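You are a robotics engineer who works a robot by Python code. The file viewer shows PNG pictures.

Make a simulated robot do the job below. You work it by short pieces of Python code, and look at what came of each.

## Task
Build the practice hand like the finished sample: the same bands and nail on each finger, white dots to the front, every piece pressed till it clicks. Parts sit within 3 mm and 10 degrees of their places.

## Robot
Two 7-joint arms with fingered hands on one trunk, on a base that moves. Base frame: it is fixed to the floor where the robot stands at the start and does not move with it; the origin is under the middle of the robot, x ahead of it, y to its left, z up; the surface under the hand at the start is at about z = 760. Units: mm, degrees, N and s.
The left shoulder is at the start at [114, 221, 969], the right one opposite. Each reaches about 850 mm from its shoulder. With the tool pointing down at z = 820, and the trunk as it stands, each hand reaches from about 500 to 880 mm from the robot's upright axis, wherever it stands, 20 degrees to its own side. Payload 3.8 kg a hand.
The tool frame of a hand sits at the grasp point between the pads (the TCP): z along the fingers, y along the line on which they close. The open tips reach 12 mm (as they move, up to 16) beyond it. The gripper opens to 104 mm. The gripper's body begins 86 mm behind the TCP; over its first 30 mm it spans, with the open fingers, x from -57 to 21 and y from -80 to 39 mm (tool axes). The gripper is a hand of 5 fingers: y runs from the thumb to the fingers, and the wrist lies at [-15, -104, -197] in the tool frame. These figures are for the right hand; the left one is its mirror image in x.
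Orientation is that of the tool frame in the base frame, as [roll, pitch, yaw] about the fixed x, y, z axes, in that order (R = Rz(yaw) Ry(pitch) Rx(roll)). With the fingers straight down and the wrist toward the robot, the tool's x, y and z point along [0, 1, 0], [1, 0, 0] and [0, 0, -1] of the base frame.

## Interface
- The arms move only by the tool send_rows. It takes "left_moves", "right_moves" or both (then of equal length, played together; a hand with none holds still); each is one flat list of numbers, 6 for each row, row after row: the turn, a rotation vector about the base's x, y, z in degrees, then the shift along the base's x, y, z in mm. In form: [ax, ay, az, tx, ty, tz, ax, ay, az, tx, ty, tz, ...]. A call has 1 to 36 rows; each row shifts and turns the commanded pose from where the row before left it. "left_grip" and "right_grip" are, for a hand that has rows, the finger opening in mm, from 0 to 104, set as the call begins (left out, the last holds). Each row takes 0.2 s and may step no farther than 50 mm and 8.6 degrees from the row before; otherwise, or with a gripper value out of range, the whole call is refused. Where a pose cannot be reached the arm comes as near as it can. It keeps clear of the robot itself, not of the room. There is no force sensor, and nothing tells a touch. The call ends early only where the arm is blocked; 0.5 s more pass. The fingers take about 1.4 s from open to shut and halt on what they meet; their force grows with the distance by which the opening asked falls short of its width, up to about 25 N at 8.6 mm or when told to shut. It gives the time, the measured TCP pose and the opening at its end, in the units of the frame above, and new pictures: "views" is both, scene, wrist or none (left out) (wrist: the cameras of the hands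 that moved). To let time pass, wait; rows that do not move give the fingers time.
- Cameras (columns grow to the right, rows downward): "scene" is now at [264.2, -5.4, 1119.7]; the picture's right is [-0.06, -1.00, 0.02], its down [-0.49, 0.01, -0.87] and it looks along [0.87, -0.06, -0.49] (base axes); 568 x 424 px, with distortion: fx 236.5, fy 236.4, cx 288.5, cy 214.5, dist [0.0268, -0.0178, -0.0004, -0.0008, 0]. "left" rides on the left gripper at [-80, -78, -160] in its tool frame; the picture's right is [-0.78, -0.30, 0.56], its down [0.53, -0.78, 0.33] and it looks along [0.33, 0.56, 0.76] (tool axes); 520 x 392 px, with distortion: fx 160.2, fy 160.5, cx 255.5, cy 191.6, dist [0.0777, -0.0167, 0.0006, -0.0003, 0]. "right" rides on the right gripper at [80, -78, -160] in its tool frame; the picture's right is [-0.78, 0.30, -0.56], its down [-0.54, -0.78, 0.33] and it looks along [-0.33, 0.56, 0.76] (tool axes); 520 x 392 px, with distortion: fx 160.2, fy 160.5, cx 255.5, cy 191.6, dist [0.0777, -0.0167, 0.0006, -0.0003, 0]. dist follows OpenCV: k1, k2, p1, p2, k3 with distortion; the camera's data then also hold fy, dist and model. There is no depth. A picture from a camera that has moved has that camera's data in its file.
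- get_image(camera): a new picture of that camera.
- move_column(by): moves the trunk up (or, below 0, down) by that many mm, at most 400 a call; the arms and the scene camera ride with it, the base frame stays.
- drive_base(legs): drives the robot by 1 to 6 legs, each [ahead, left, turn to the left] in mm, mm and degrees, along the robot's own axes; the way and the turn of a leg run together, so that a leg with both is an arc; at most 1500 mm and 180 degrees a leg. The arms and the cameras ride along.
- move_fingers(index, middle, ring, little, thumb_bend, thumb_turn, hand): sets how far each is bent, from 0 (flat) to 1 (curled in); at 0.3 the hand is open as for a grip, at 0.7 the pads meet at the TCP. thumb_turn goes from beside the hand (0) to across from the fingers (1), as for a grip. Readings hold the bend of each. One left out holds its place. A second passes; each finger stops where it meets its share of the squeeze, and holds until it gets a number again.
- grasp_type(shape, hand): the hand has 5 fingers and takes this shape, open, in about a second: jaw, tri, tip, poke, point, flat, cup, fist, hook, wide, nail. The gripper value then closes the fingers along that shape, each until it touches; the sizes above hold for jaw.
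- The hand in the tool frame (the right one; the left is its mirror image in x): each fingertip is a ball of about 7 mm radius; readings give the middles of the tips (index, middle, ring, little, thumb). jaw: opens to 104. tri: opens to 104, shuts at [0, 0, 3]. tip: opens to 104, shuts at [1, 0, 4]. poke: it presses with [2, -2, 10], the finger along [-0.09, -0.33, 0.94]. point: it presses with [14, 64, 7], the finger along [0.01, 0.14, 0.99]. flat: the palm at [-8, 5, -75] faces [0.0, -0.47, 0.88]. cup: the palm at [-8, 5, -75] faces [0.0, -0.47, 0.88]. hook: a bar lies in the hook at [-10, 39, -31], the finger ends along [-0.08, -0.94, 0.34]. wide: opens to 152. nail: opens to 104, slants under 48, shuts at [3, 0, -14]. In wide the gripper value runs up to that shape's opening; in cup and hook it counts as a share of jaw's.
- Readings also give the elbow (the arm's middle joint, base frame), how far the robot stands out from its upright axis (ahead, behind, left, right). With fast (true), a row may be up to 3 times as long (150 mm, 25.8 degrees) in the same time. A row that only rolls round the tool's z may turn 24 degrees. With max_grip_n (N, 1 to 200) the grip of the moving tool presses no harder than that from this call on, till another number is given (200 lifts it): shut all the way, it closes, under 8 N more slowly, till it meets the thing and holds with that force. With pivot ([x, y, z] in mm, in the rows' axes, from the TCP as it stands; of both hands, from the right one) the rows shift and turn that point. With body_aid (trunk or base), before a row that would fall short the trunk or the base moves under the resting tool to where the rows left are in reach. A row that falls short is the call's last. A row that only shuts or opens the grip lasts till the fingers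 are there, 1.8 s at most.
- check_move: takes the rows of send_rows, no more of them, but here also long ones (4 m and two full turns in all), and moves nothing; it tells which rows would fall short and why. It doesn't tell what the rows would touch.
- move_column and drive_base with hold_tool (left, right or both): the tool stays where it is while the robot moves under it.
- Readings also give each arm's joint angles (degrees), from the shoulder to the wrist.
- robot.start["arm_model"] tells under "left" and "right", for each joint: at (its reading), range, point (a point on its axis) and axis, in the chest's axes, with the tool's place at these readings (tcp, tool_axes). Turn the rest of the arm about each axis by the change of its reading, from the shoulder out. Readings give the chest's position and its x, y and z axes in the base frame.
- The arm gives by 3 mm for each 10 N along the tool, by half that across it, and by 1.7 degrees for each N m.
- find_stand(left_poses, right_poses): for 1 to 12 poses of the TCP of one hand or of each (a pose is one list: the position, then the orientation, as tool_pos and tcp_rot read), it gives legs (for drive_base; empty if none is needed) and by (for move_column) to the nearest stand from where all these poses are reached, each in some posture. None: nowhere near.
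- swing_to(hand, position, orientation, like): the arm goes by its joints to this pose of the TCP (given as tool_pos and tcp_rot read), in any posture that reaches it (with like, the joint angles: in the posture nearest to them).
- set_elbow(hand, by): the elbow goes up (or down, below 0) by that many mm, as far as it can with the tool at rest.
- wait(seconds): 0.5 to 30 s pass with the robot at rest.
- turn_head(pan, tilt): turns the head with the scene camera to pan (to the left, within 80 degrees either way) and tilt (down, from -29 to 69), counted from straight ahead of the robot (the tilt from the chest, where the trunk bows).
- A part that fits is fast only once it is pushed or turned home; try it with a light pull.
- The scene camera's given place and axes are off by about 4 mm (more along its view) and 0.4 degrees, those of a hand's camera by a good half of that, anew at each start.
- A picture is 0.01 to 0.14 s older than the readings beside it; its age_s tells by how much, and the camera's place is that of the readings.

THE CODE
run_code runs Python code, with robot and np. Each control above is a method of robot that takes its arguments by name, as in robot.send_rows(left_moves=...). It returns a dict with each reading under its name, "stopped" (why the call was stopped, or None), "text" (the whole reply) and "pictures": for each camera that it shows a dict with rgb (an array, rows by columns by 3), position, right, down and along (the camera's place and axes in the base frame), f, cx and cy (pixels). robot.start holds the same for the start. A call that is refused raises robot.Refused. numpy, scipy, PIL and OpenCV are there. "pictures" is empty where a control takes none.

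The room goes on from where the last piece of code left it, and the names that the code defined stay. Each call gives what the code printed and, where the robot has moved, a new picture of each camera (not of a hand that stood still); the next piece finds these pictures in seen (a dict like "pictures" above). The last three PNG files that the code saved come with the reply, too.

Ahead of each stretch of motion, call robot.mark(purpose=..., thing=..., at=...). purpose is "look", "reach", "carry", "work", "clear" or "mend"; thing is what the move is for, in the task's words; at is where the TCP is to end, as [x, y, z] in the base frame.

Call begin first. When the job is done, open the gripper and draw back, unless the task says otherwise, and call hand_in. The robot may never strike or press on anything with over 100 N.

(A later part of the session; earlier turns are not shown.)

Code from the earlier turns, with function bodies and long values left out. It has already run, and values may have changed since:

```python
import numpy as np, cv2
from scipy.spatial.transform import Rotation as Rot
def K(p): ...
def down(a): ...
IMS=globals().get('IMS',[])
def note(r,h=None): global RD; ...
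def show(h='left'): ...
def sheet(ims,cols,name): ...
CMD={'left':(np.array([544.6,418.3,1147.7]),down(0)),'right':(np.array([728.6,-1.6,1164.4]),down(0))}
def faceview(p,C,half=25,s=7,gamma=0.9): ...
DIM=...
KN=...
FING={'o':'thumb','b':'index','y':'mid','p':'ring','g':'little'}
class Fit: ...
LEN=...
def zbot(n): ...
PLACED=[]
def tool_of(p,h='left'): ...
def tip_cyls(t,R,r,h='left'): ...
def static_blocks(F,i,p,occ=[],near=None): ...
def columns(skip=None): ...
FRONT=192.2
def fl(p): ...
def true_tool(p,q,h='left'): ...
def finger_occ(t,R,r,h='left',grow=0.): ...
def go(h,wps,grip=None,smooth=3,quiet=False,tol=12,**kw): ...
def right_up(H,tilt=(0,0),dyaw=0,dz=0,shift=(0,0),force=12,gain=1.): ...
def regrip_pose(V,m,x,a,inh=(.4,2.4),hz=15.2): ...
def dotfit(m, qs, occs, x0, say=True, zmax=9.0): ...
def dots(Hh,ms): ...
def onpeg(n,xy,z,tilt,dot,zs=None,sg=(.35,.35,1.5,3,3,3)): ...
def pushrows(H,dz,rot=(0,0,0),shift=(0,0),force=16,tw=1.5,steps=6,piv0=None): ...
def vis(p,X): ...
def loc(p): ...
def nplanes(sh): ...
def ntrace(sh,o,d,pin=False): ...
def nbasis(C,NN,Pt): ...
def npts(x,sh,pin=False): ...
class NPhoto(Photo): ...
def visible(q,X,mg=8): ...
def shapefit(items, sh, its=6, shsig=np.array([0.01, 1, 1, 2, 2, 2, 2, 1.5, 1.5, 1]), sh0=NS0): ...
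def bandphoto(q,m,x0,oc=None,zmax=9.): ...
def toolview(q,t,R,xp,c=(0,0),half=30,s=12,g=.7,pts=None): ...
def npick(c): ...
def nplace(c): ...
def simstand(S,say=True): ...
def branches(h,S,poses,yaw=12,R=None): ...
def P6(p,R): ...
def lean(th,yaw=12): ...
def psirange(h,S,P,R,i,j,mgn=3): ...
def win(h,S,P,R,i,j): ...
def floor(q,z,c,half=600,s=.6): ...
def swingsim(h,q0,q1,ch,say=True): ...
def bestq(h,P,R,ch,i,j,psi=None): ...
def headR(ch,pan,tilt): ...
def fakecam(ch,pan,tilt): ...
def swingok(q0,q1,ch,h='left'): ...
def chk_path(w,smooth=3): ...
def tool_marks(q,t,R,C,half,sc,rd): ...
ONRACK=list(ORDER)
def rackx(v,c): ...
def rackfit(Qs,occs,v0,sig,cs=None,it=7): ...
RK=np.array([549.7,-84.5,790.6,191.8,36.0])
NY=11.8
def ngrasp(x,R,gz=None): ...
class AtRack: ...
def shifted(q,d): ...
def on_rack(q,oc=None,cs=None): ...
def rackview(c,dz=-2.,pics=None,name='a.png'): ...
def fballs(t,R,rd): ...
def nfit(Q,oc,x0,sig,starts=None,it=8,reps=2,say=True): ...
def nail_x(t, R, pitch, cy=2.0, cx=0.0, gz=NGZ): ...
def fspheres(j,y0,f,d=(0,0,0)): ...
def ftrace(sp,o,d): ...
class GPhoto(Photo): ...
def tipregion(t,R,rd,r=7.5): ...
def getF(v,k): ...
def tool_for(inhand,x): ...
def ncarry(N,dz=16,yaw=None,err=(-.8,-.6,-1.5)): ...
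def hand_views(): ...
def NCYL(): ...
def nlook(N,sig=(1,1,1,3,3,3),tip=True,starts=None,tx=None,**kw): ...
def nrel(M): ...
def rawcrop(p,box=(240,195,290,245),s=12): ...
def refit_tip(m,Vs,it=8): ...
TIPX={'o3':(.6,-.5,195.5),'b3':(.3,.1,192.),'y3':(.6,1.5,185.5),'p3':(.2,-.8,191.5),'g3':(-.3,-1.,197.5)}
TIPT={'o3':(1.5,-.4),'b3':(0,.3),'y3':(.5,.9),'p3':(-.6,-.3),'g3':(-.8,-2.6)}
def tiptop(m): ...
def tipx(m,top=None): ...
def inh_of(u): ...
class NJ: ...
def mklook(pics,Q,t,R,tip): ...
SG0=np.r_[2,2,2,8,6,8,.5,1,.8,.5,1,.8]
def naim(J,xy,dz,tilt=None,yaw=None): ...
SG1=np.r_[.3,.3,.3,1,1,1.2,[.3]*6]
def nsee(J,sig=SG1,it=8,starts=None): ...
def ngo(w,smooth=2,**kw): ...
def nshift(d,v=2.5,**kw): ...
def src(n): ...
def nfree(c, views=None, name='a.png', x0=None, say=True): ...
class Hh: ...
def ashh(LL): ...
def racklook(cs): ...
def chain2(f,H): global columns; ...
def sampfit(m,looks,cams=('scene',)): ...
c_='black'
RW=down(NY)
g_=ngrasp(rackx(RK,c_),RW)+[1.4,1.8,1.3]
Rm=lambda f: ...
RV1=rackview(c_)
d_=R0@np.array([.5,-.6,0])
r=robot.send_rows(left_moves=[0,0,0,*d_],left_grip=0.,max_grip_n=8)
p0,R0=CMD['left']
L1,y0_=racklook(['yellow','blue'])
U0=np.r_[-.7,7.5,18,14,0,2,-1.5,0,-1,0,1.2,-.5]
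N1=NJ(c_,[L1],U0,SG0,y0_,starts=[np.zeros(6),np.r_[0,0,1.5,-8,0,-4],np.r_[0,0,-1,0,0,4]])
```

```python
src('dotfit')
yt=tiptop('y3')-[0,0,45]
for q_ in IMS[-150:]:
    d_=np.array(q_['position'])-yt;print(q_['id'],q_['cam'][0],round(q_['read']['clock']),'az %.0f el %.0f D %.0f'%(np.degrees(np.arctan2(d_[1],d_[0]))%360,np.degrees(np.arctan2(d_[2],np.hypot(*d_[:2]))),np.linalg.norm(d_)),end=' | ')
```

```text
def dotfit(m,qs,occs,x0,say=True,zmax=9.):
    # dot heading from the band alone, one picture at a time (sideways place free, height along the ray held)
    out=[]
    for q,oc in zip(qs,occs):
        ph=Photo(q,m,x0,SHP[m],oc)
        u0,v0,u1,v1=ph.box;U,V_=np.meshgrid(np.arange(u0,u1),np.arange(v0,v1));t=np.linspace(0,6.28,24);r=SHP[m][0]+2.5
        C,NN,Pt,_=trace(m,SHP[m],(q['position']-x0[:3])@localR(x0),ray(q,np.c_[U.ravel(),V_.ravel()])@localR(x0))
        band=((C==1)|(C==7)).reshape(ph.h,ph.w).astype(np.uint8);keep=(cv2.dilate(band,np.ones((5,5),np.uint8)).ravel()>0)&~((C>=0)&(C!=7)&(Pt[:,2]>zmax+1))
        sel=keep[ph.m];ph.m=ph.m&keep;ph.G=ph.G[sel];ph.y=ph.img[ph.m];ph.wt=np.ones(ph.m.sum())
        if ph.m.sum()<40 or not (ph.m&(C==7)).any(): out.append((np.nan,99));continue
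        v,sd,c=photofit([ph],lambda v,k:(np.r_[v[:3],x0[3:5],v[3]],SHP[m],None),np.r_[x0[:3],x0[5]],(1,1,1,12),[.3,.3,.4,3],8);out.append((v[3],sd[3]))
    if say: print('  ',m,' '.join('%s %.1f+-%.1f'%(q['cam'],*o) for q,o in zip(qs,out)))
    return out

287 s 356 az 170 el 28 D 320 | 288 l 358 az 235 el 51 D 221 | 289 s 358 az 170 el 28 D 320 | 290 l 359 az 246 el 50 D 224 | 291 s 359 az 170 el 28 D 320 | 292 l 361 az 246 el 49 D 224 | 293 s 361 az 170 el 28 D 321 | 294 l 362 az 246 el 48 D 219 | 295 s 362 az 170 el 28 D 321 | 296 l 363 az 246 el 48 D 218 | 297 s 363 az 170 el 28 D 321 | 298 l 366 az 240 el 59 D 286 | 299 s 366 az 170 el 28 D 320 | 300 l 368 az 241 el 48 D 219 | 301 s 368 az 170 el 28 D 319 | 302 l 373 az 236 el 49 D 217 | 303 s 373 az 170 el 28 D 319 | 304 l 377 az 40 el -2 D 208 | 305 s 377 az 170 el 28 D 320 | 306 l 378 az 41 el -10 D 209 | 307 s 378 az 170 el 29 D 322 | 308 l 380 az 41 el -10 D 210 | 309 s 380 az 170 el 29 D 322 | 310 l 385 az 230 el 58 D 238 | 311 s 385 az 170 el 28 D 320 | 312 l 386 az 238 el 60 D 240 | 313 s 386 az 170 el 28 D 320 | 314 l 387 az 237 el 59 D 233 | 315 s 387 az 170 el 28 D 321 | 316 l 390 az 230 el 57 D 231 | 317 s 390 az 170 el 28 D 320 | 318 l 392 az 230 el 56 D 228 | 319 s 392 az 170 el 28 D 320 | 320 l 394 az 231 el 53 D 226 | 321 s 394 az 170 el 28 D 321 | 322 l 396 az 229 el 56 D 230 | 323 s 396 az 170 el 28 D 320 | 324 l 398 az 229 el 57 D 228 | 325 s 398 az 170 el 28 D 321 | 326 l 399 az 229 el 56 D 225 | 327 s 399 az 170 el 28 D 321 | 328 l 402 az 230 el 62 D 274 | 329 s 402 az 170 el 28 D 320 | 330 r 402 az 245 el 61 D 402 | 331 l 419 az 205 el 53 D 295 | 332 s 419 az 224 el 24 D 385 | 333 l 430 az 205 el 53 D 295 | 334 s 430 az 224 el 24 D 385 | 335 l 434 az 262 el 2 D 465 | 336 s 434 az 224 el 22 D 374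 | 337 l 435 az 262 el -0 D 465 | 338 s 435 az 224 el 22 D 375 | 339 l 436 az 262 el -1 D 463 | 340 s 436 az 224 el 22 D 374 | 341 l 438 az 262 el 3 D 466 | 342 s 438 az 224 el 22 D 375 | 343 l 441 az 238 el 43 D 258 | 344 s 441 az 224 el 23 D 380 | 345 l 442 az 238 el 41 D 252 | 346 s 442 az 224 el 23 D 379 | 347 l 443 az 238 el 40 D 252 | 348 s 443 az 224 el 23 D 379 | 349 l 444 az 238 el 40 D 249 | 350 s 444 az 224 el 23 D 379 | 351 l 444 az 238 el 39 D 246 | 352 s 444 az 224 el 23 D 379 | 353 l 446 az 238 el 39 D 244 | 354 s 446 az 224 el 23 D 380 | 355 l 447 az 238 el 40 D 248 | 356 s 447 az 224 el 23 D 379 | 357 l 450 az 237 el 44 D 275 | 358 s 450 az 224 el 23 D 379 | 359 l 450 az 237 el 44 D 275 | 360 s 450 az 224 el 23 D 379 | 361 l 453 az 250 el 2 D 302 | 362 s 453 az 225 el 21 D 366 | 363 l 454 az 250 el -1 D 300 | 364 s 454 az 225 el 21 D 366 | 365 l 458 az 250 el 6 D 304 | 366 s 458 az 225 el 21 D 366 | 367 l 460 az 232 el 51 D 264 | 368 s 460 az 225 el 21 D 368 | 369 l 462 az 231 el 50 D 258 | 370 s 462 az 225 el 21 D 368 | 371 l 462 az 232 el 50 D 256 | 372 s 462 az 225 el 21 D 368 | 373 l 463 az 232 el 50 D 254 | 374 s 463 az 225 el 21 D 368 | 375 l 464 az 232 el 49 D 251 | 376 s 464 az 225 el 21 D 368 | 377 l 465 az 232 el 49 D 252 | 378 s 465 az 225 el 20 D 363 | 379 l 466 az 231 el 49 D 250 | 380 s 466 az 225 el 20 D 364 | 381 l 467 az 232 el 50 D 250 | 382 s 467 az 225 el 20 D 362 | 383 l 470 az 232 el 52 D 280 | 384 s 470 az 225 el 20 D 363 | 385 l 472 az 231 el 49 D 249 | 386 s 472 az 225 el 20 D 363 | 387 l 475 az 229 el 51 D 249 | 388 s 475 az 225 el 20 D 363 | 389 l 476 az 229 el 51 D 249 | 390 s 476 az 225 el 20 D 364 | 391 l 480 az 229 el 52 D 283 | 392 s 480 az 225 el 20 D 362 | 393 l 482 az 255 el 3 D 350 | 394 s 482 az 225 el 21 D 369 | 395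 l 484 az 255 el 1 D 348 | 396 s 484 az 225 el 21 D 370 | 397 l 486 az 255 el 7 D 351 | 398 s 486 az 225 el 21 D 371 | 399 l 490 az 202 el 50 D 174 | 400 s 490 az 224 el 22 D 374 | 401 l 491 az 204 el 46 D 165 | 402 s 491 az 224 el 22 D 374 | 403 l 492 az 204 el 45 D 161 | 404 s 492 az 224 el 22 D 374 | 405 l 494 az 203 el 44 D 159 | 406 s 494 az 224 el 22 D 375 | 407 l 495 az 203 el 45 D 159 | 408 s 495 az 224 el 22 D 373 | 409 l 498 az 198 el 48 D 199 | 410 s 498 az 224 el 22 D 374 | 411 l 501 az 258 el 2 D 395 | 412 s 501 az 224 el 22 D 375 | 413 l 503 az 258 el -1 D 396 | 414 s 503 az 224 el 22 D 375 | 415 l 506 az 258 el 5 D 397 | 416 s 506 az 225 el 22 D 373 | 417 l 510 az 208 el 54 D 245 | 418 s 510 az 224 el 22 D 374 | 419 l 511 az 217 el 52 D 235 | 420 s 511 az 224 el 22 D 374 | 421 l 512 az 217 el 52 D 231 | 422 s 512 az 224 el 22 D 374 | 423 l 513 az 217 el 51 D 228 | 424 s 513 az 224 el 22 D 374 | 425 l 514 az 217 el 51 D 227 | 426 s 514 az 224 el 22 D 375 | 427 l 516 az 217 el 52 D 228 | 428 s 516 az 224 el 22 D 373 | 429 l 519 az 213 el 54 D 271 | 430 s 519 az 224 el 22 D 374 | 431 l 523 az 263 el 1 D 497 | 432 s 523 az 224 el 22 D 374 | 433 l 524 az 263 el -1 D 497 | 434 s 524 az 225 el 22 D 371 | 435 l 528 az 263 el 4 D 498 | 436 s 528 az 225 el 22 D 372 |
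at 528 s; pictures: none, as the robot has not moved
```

```python
def calq(i):
    p=IMS[i];pl=p if p['cam']=='left' else IMS[i-1];t,R=tool_of(pl,'left')
    F=Fit();j=F.view(p);static_blocks(F,j,p,tip_cyls(t,R,p['read'],'left')+[(t[0],t[1],t[2]-32,t[2],13)]+NCYL());F.solve((1.5,1.2,1,.8,.7,.7));return F.cam(0),t,R,p['read']
OFFS={'y1':(0,.3),'y2':(.2,.7),'y3':(.5,1.1),'b1':(0,-.4),'b2':(.1,-.3),'b3':(.3,0),'p1':(-.2,0),'p2':(.5,.2),'p3':(.9,.3),'g1':(0,0),'g2':(-.6,-.3),'g3':(-1.2,-.6),'o1':(0,-.4),'o3':(-.3,-.7)}
def dotone(m,q,t,R,rd):
    k=KN[FING[m[0]]];x0=np.r_[k[0]+OFFS[m][0],k[1]+OFFS[m][1],zbot(m),0,0,FRONT];ab=[(k[0],k[1],zbot(j),zbot(j)+LEN[j],DIM[j][0]+.5) for j in PLACED if j[0]==m[0] and j>m]
    return dotfit(m,[q],[finger_occ(t,R,rd,'left')+columns(FING[m[0]])+ab],x0,False)[0]
groups={'left az202 D165':[399,401,403,405,407],'left az198 D199':[409],'left az205 D295':[331,333],'scene az170':[319,321,323,325,327,329],'scene az224':[402,404,406,408,410,418,430]}
CQ={}
for g__,ids in groups.items():
    print(g__)
    for i in ids: CQ[i]=calq(i)
    for m_ in ['y1','y2','y3','b1','b2','p1','p2','p3','g3']:
        o_=np.array([dotone(m_,*CQ[i]) for i in ids]);ok=np.isfinite(o_[:,0])
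        if ok.any(): print('   ',m_,np.round(o_[:,0],1),'mean %.1f'%np.average(o_[ok,0],weights=1/o_[ok,1]**2),'sd1 %.1f'%o_[ok,1].mean())
sheet([faceview(CQ[i][0],np.r_[KN['mid'][:2],965],56,7,.7) for i in (403,409,329,430)],2,'a.png')
```

```text
left az202 D165
    y1 [195.8 195.2 196.4 195.6 196.6] mean 196.0 sd1 1.1
    y2 [189.8 189.4 189.6 189.9 189.9] mean 189.7 sd1 0.8
    y3 [186.1 186.2 186.7 186.2 186.4] mean 186.4 sd1 0.7
    b1 [187.6 189.4 187.7 186.7 187.4] mean 187.8 sd1 1.0
    b2 [192.6 193.7 193.6 193.9 193.4] mean 193.4 sd1 0.8
    p1 [188.7 188.9 188.5 187.8 189.4] mean 188.6 sd1 0.8
    p2 [188.2 187.2 187.3 187.  187.5] mean 187.4 sd1 0.6
    p3 [192.4 192.8 193.2 193.1 192.7] mean 192.9 sd1 0.5
    g3 [194.7 195.6 195.8 194.7 195. ] mean 195.2 sd1 0.7
left az198 D199
    y1 [197.2] mean 197.2 sd1 1.6
    y2 [189.8] mean 189.8 sd1 1.1
    y3 [187.1] mean 187.1 sd1 1.0
    b1 [187.5] mean 187.5 sd1 1.2
    b2 [192.8] mean 192.8 sd1 0.9
    p1 [189.3] mean 189.3 sd1 1.0
    p2 [188.] mean 188.0 sd1 0.8
    p3 [193.4] mean 193.4 sd1 0.6
    g3 [196.2] mean 196.2 sd1 0.9
left az205 D295
    y1 [197.2 197.9] mean 197.6 sd1 3.0
    y2 [187.8 186.9] mean 187.4 sd1 2.0
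    y3 [182.9 182.7] mean 182.8 sd1 2.5
    b1 [187.9 187.3] mean 187.6 sd1 2.1
    b2 [196.6 196.8] mean 196.7 sd1 1.3
    p1 [185.9 186.1] mean 186.0 sd1 1.7
    p2 [186.4 186.5] mean 186.5 sd1 1.7
    p3 [194.1 194.7] mean 194.4 sd1 1.0
    g3 [196.8 198. ] mean 197.3 sd1 2.8
scene az170
    y1 [195.4 198.  195.7 197.9 198.4 196.8] mean 196.9 sd1 1.6
    y2 [192.1 191.2 191.2 191.3 191.9 192.4] mean 191.7 sd1 1.6
    y3 [186.1 186.8 187.3 186.8 187.5 186.4] mean 186.8 sd1 1.9
    b1 [191.4 190.1 191.1 190.7 192.2 189.9] mean 190.9 sd1 1.0
    b2 [195.1 196.1 195.9 195.2 195.8 194.4] mean 195.4 sd1 1.0
    p1 [188.6 188.7 188.5 187.1 187.8 190.1] mean 188.5 sd1 1.4
    p2 [188.2 188.9 186.8 187.3 188.4 188.5] mean 187.9 sd1 1.1
    p3 [199.    nan   nan   nan   nan 191.5] mean 191.9 sd1 3.9
    g3 [197.6 197.1 197.5 198.5 196.7 196.9] mean 197.3 sd1 1.7
scene az224
    y1 [200.4 199.5 200.3 195.6 198.8 200.7 201.2] mean 199.8 sd1 1.9
    y2 [185.8 186.3 187.8 189.5 187.5 188.6 186.7] mean 187.5 sd1 2.2
    y3 [183.5 184.3 182.7 183.2 184.1 183.2 184.3] mean 183.6 sd1 1.9
    b1 [185.5 184.2 184.5 184.8 185.3 184.8 185.6] mean 185.0 sd1 1.5
    b2 [189.6 189.9 191.2 190.5 189.8 191.7 193.1] mean 190.9 sd1 1.5
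    p1 [186.6 186.5 187.6 186.3 186.3 188.2 188.2] mean 187.0 sd1 1.1
    p2 [184.7 184.9 184.  185.3 184.8 184.  183.4] mean 184.5 sd1 1.4
    p3 [190.1 189.6 188.2 188.5 188.2 188.3 189.7] mean 188.8 sd1 1.3
    g3 [189.  188.3 189.7 189.2 190.  189.2 188.2] mean 189.0 sd1 1.4
at 528 s; pictures: a.png
```

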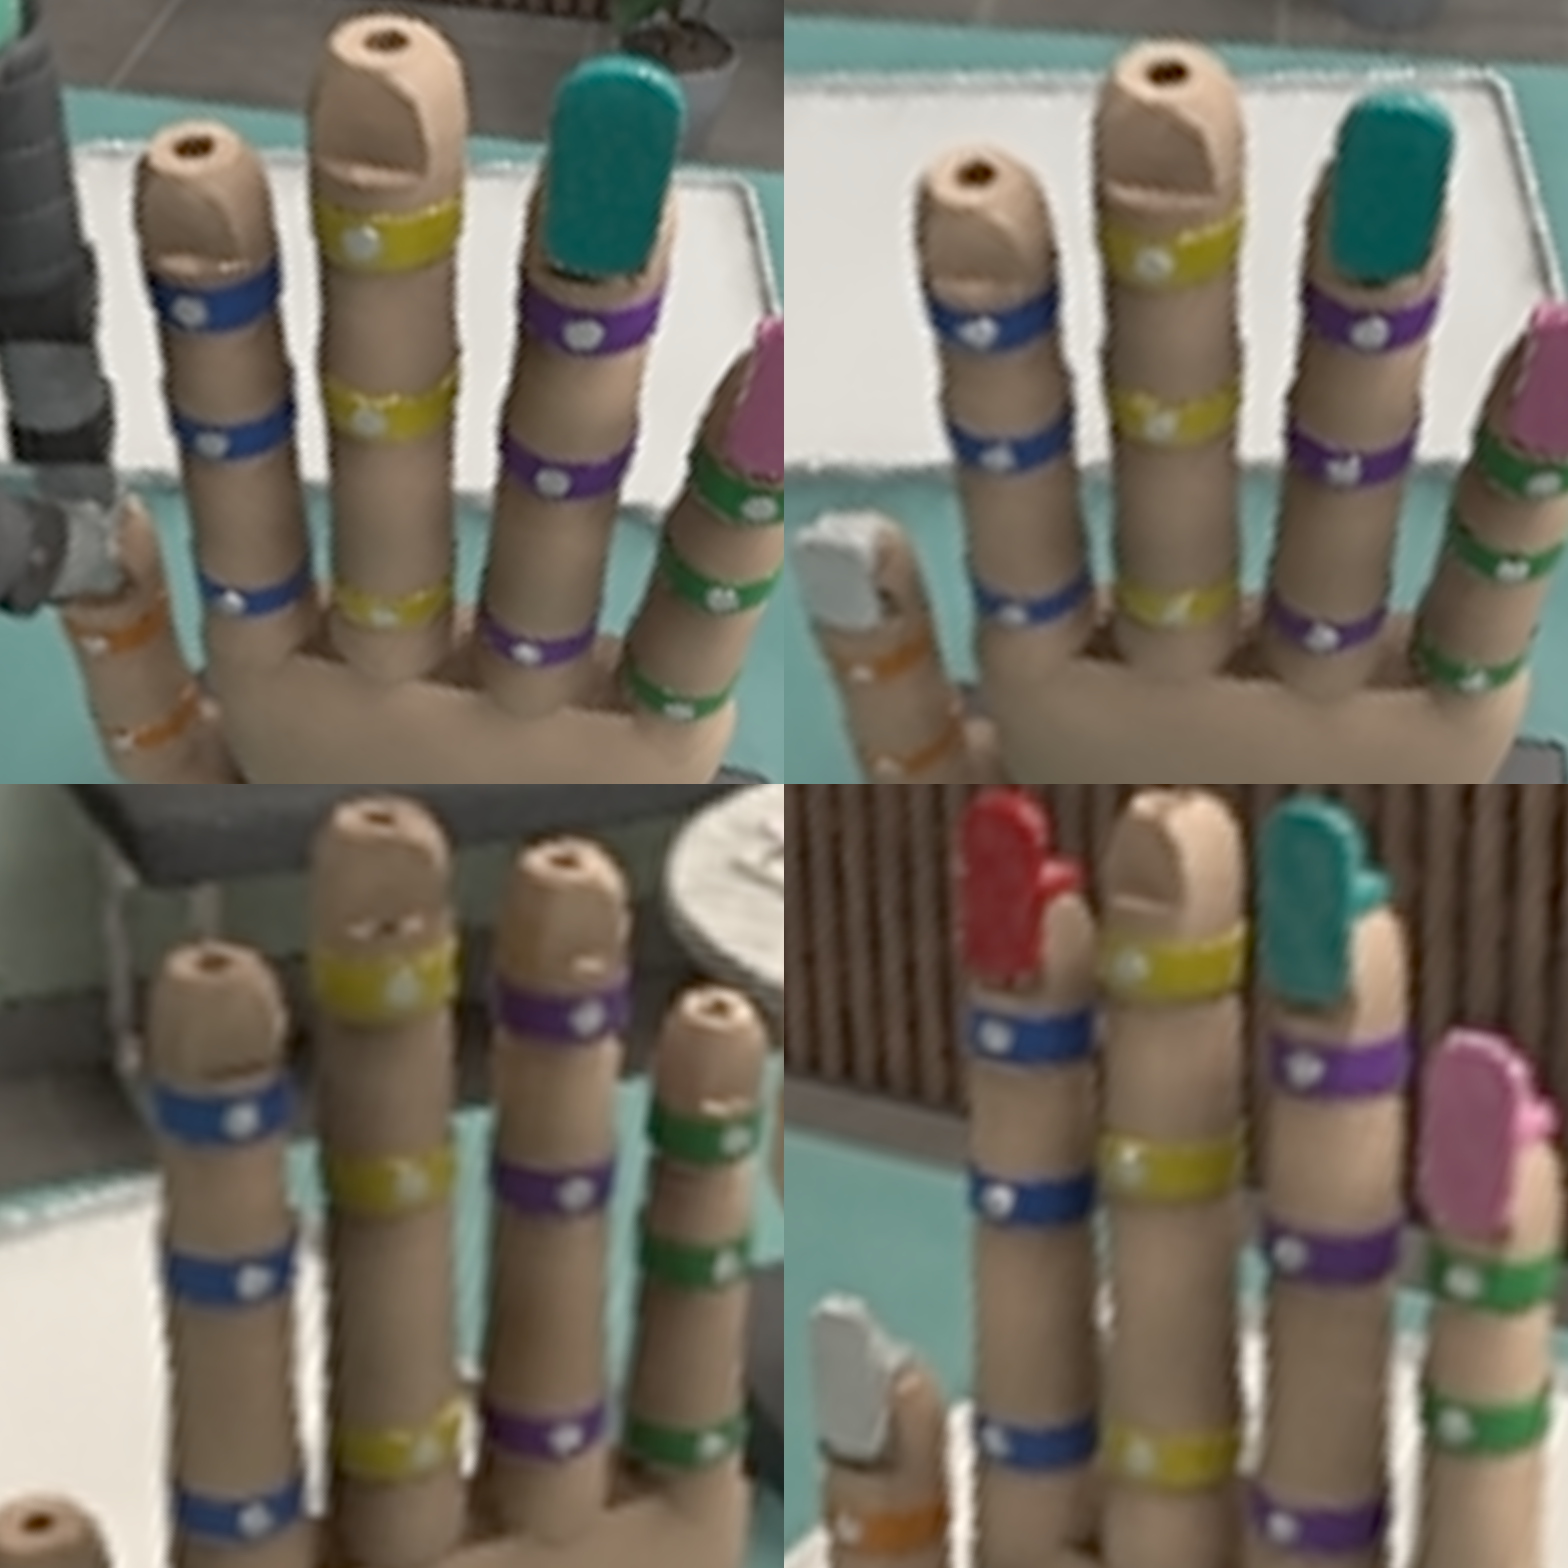

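```python
def viewsof(i):
    if i not in CQ: CQ[i]=calq(i)
    if i+1 not in CQ: CQ[i+1]=calq(i+1)
    t,R=true_tool(IMS[i],CQ[i][0]);return [IMS[i],IMS[i+1]],[CQ[i][0],CQ[i+1][0]],t,R
TIPX['g3']=(-1.1,-1.6,195.);TIPT['g3']=(0,-2.4);TIPX['p3']=(1.0,0.2,193.);TIPT['p3']=(1,-.3);TIPX['y3']=(1.0,1.3,186.5);TIPT['y3']=(1.2,.6)
for i in (403,407,409):
    nfree('teal',viewsof(i),'b.png');nfree('pink',viewsof(i),'a.png')
```

```text
teal origin against the top [-0.4  -0.03  1.12] tilt [-0.7  -0.14] yaw 191.8 sd [0.11 0.11 0.1  0.31 0.26 0.67] top off [-0.06 -0.13 -0.28] cost 0.93
pink origin against the top [-0.48 -0.2   1.23] tilt [-0.75 -2.77] yaw 191.2 sd [0.1  0.06 0.12 0.27 0.24 0.37] top off [-0.28  0.06 -0.37] cost 0.82
teal origin against the top [-0.71 -0.16  1.21] tilt [-0.5  -0.38] yaw 190.8 sd [0.1  0.09 0.1  0.29 0.22 0.56] top off [-0.02 -0.11 -0.32] cost 0.92
pink origin against the top [-0.5  -0.43  1.31] tilt [-1.03 -2.41] yaw 189.5 sd [0.1  0.06 0.1  0.19 0.23 0.41] top off [-0.51  0.07 -0.31] cost 0.79
teal origin against the top [-0.7   0.37  1.2 ] tilt [-0.77 -1.68] yaw 194.4 sd [0.1  0.07 0.11 0.33 0.26 0.47] top off [-0.14 -0.16 -0.25] cost 0.98
pink origin against the top [-0.25 -0.3   1.07] tilt [-1.21 -2.83] yaw 190.0 sd [0.11 0.08 0.12 0.29 0.29 0.48] top off [-0.59 -0.12 -0.13] cost 0.86
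at 528 s; pictures: b.png, a.png
```

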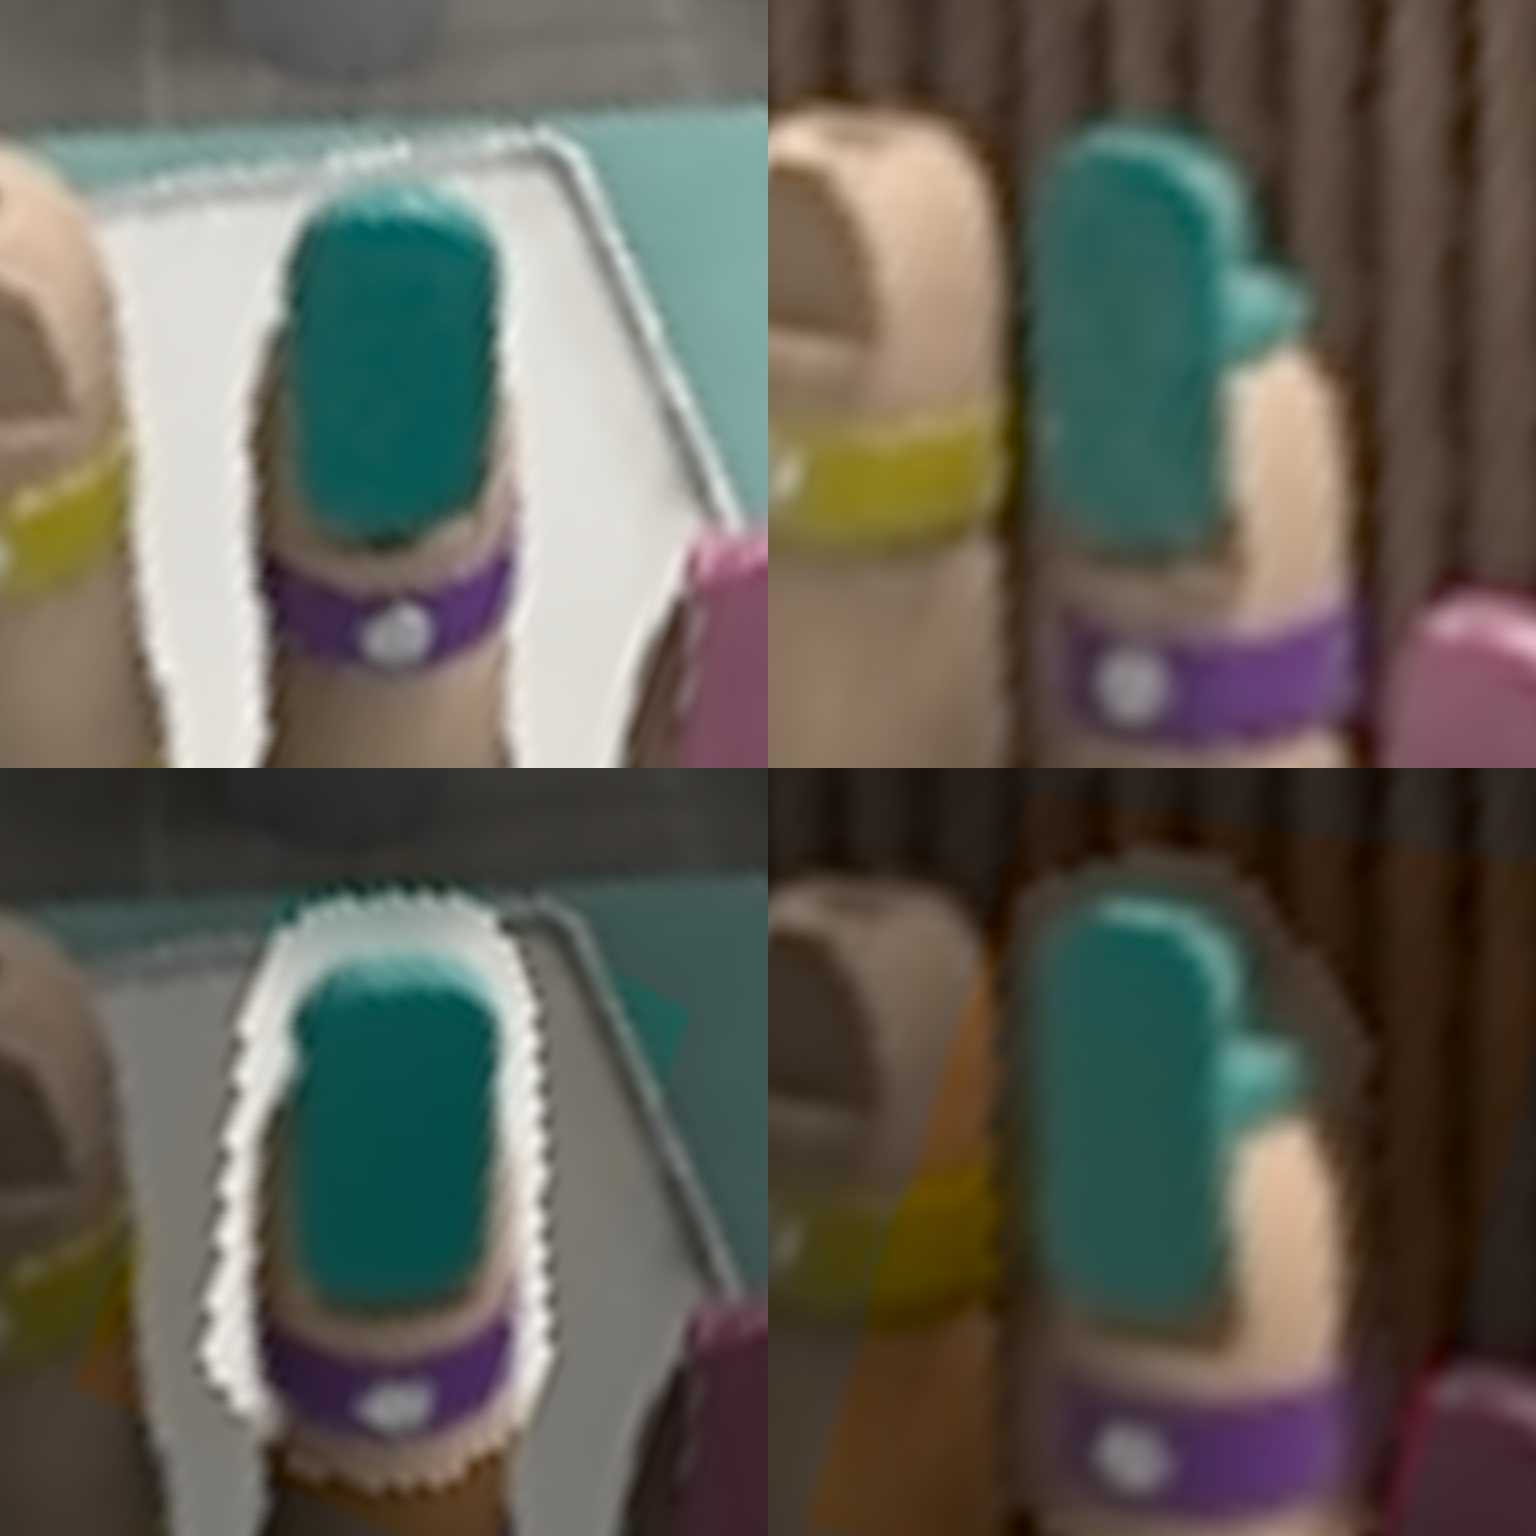

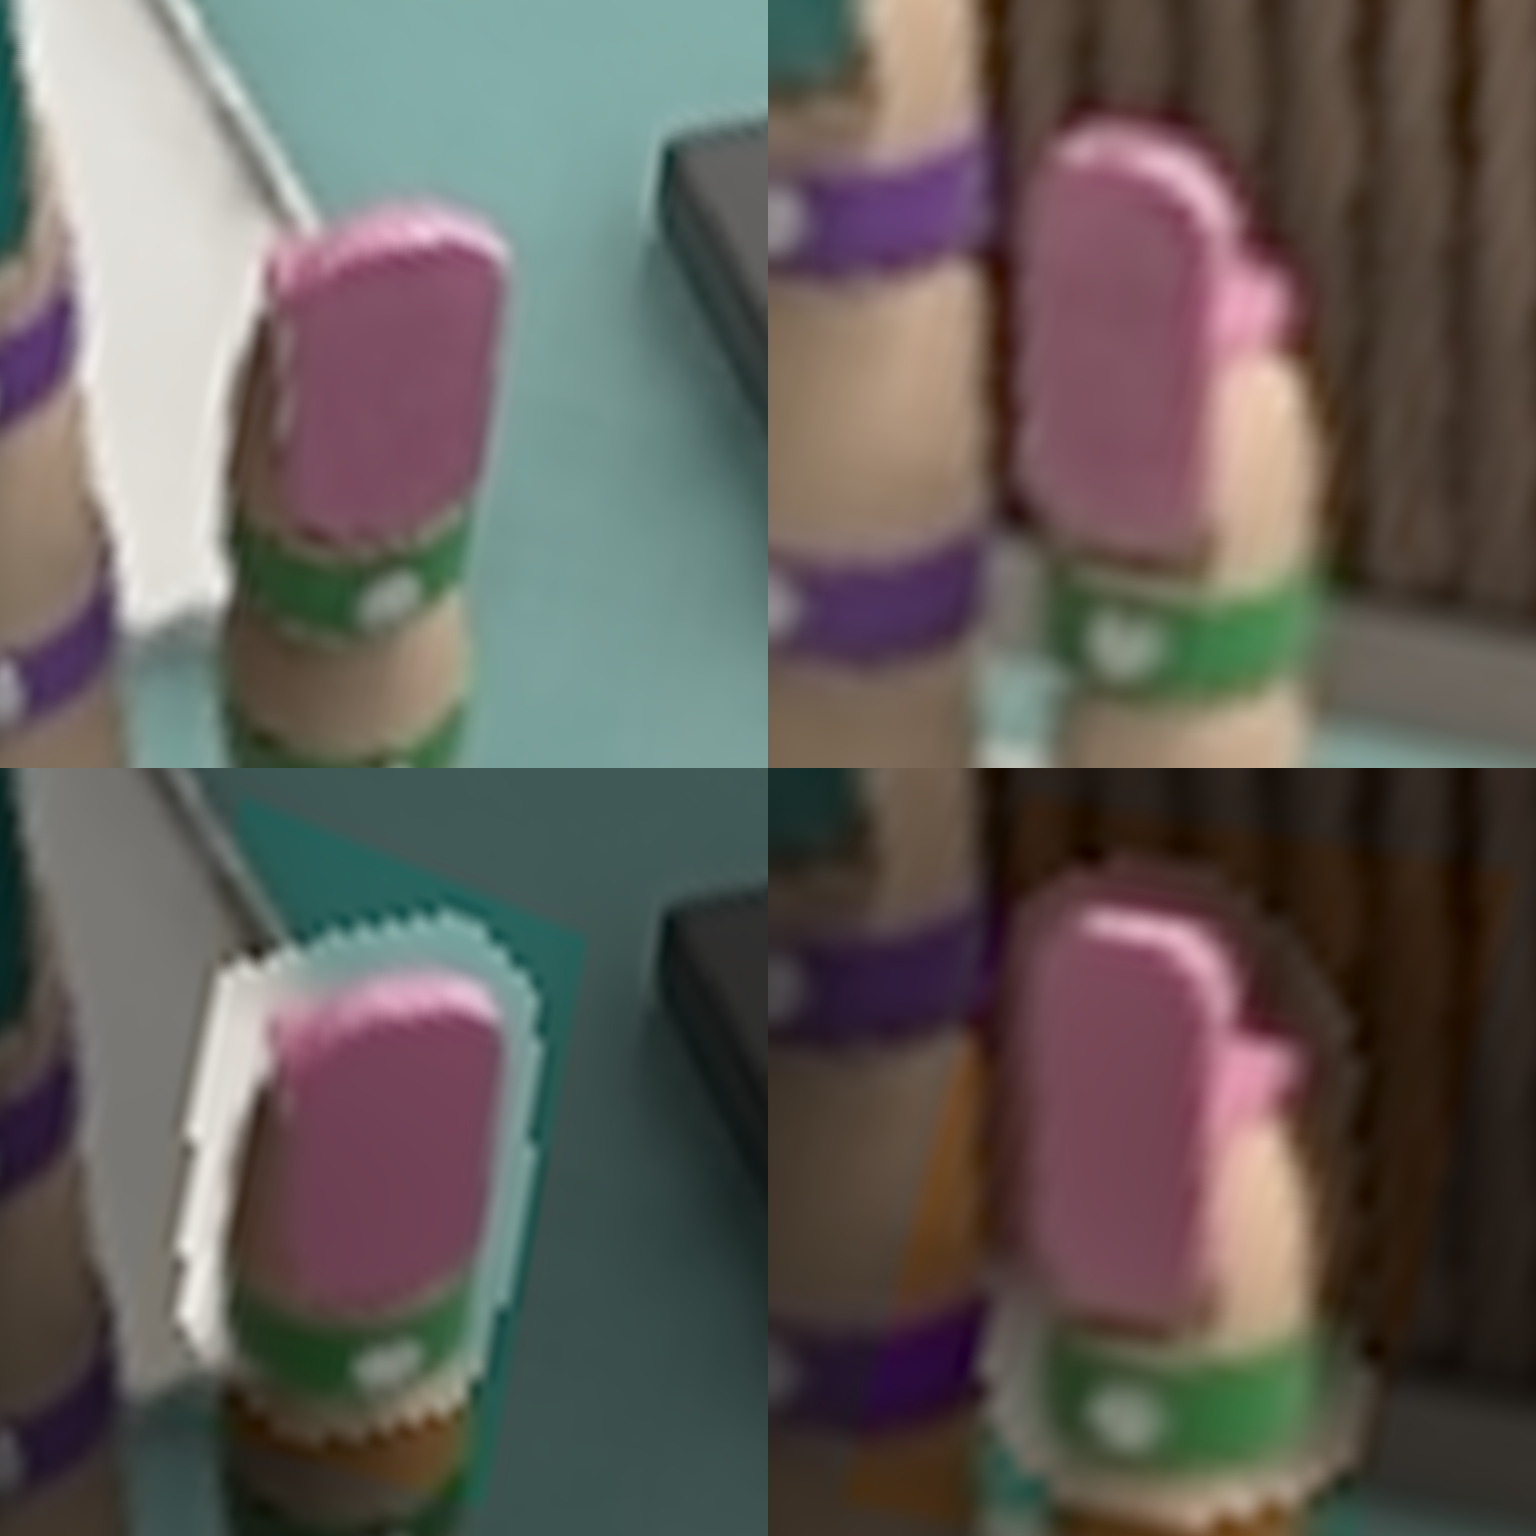

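```python
ncarry(N1,18,188,err=(-.9,-1.0,-3.0))
L2=mklook(*hand_views(),True)
J=NJ(c_,[L1,L2],N1.u,SG0,y0_,starts=[np.zeros(6),np.r_[0,0,1,0,0,-3]])
Jb=NJ(c_,[L2],J.u,np.r_[np.array(SG1[:6])*3,SG1[6:]],y0_);Jb.pic(plain=True)
```

```text
15 rows: every row is in reach | model: arm clearance 92, ik err 0.2, lowest elbow 1036, margin 13, max step 7, q end [132.  64. -66. 120.  76. -90.  48.] elbow [ 225.  418. 1036.]
left t 531.0 pos [ 549.9  208.4 1053.9] yaw 5.2 err [-0.84 -0.49 -0.68] rot [0.07 0.2  0.26] open 0.8 stopped None
   q [136.3, 64.6, -69.9, 120.4, 77.4, -89.6, 48.7] elbow [220.6, 418.2, 1039.1] chest [137.0, -77.0, 983.8]
   tips [[-1.3, 9.9, 5.3], [7.5, -2.0, -58.7], [24.7, -4.1, -66.7], [36.7, -5.1, -71.2], [-0.8, -4.5, 2.0]] [0.66, 1.0, 1.0, 1.0, 0.72, 1.0]
   tool-cmd [-1.43 -0.96 -3.06] tool-reading [-0.6  -0.48 -2.37]
       [-2.25  8.16 17.04 16.19  2.05  2.22] 4083
       [-2.15  8.26 17.32 16.52  2.29  2.3 ] 4071
black in hand [-2.15  8.26 17.32] pitch roll yaw [16.52  2.29  2.3 ] sd [0.07 0.06 0.12 0.29 0.39 0.42] fingers [-1.24 -0.37 -0.71 -0.41  1.16 -0.12] shift [-0.04  0.23  0.19] cost 1.04
    top off [ 0.65  0.08 -0.3 ] | PIN END against hole [-1.22  0.14] origin [-1.2   0.05] dz 18.2 tilt [ 0.14 -0.82] yaw 188.4
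black in hand [-1.92  8.39 17.41] pitch roll yaw [16.5  -0.3   3.01] sd [0.1  0.09 0.17 0.41 0.55 0.52] fingers [-1.22 -0.39 -0.82 -0.6   1.08 -0.35] shift [-0.66 -0.41  0.35] cost 1.09
    top off [ 0.54 -0.01 -0.14] | PIN END against hole [-1.01  0.75] origin [-0.97  0.39] dz 18.0 tilt [ 0.39 -3.4 ] yaw 189.1
at 531 s; pictures: scene, left, a.png
```

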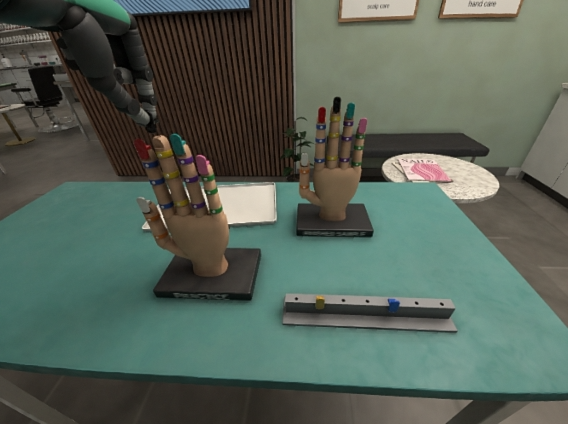

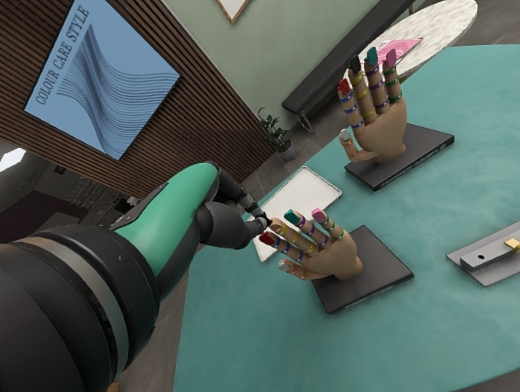

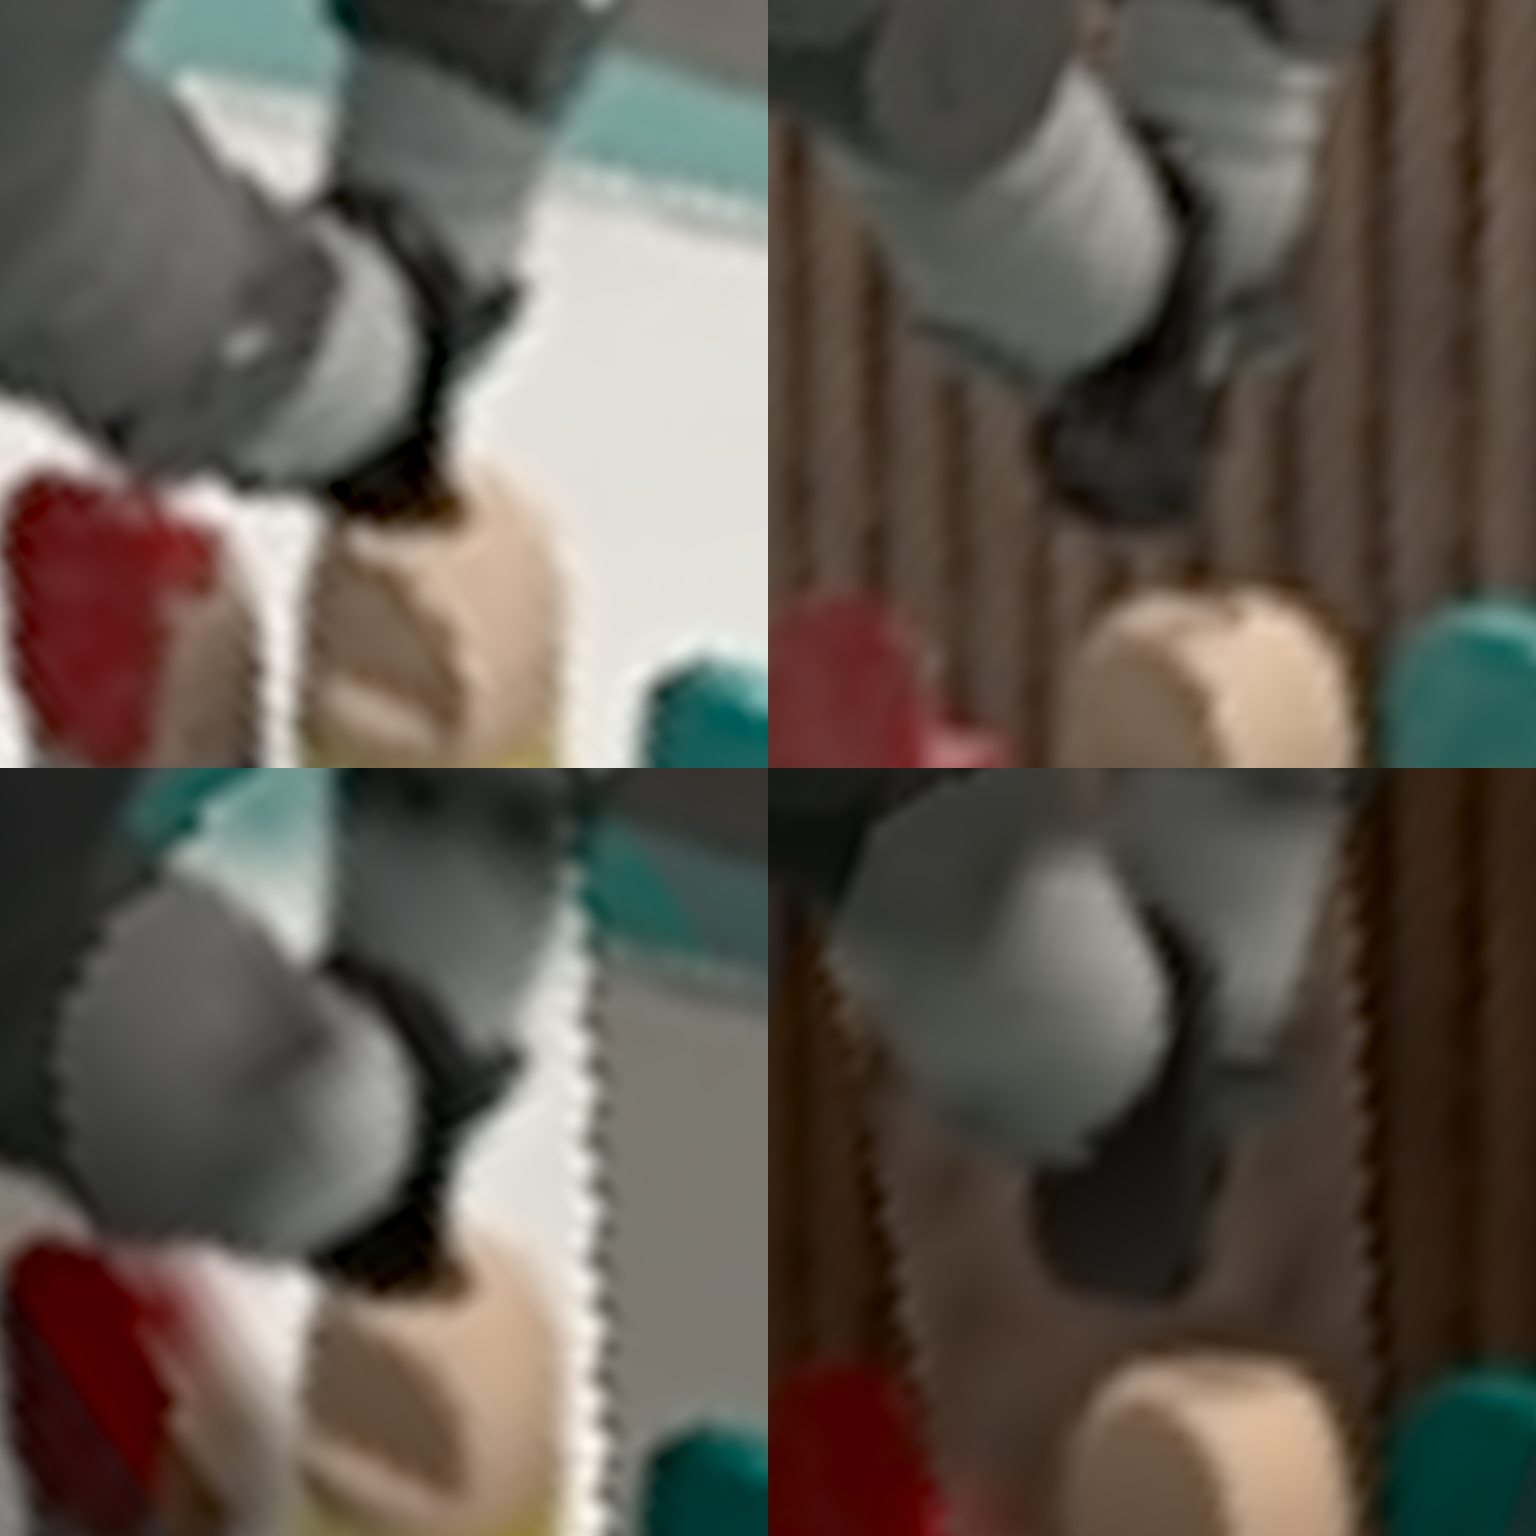

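```python
ngo([(*naim(J,(-.5,-.1),13.5,(.6,1.0),187.5),3,2.5),(*naim(J,(0.0,-.1),8.8,(.6,1.0),187.5),3,2.5)])
J2=nsee(J,sig=np.r_[np.array(SG1[:6])*1.5,SG1[6:]]);J2.pic(plain=True)
```

```text
5 rows: every row is in reach | model: arm clearance 195, ik err 0.1, lowest elbow 1035, margin 23, max step 1, q end [135.  66. -70. 121.  78. -87.  48.] elbow [ 215.  422. 1035.]
left t 532.3 pos [ 552.4  208.4 1043.9] yaw 4.8 err [ 0.25 -1.14 -1.36] rot [0.06 0.07 0.13] open 0.8 stopped None
   q [134.6, 66.3, -69.6, 121.1, 78.3, -87.2, 48.8] elbow [213.7, 420.8, 1033.8] chest [137.0, -77.0, 983.8]
   tips [[-1.3, 9.9, 5.3], [7.5, -2.0, -58.7], [24.7, -4.1, -66.7], [36.7, -5.1, -71.2], [-0.8, -4.5, 2.0]] [0.66, 1.0, 1.0, 1.0, 0.72, 1.0]
   tool-cmd [-1.26 -1.14 -3.64] tool-reading [-1.5  -0.   -2.29]
black in hand [-1.94  8.28 17.7 ] pitch roll yaw [17.13  0.36  1.96] sd [0.1  0.13 0.15 0.6  0.42 0.59] fingers [-0.9  -0.26 -0.28 -0.53  1.14  0.02] shift [-0.21  0.27  1.06] cost 1.05
    top off [ 0.94  0.35 -0.98] | PIN END against hole [-0.03 -0.15] origin [ 0.1  -0.22] dz 8.6 tilt [ 1.29 -0.65] yaw 187.2
at 532 s; pictures: scene, left, a.png
```

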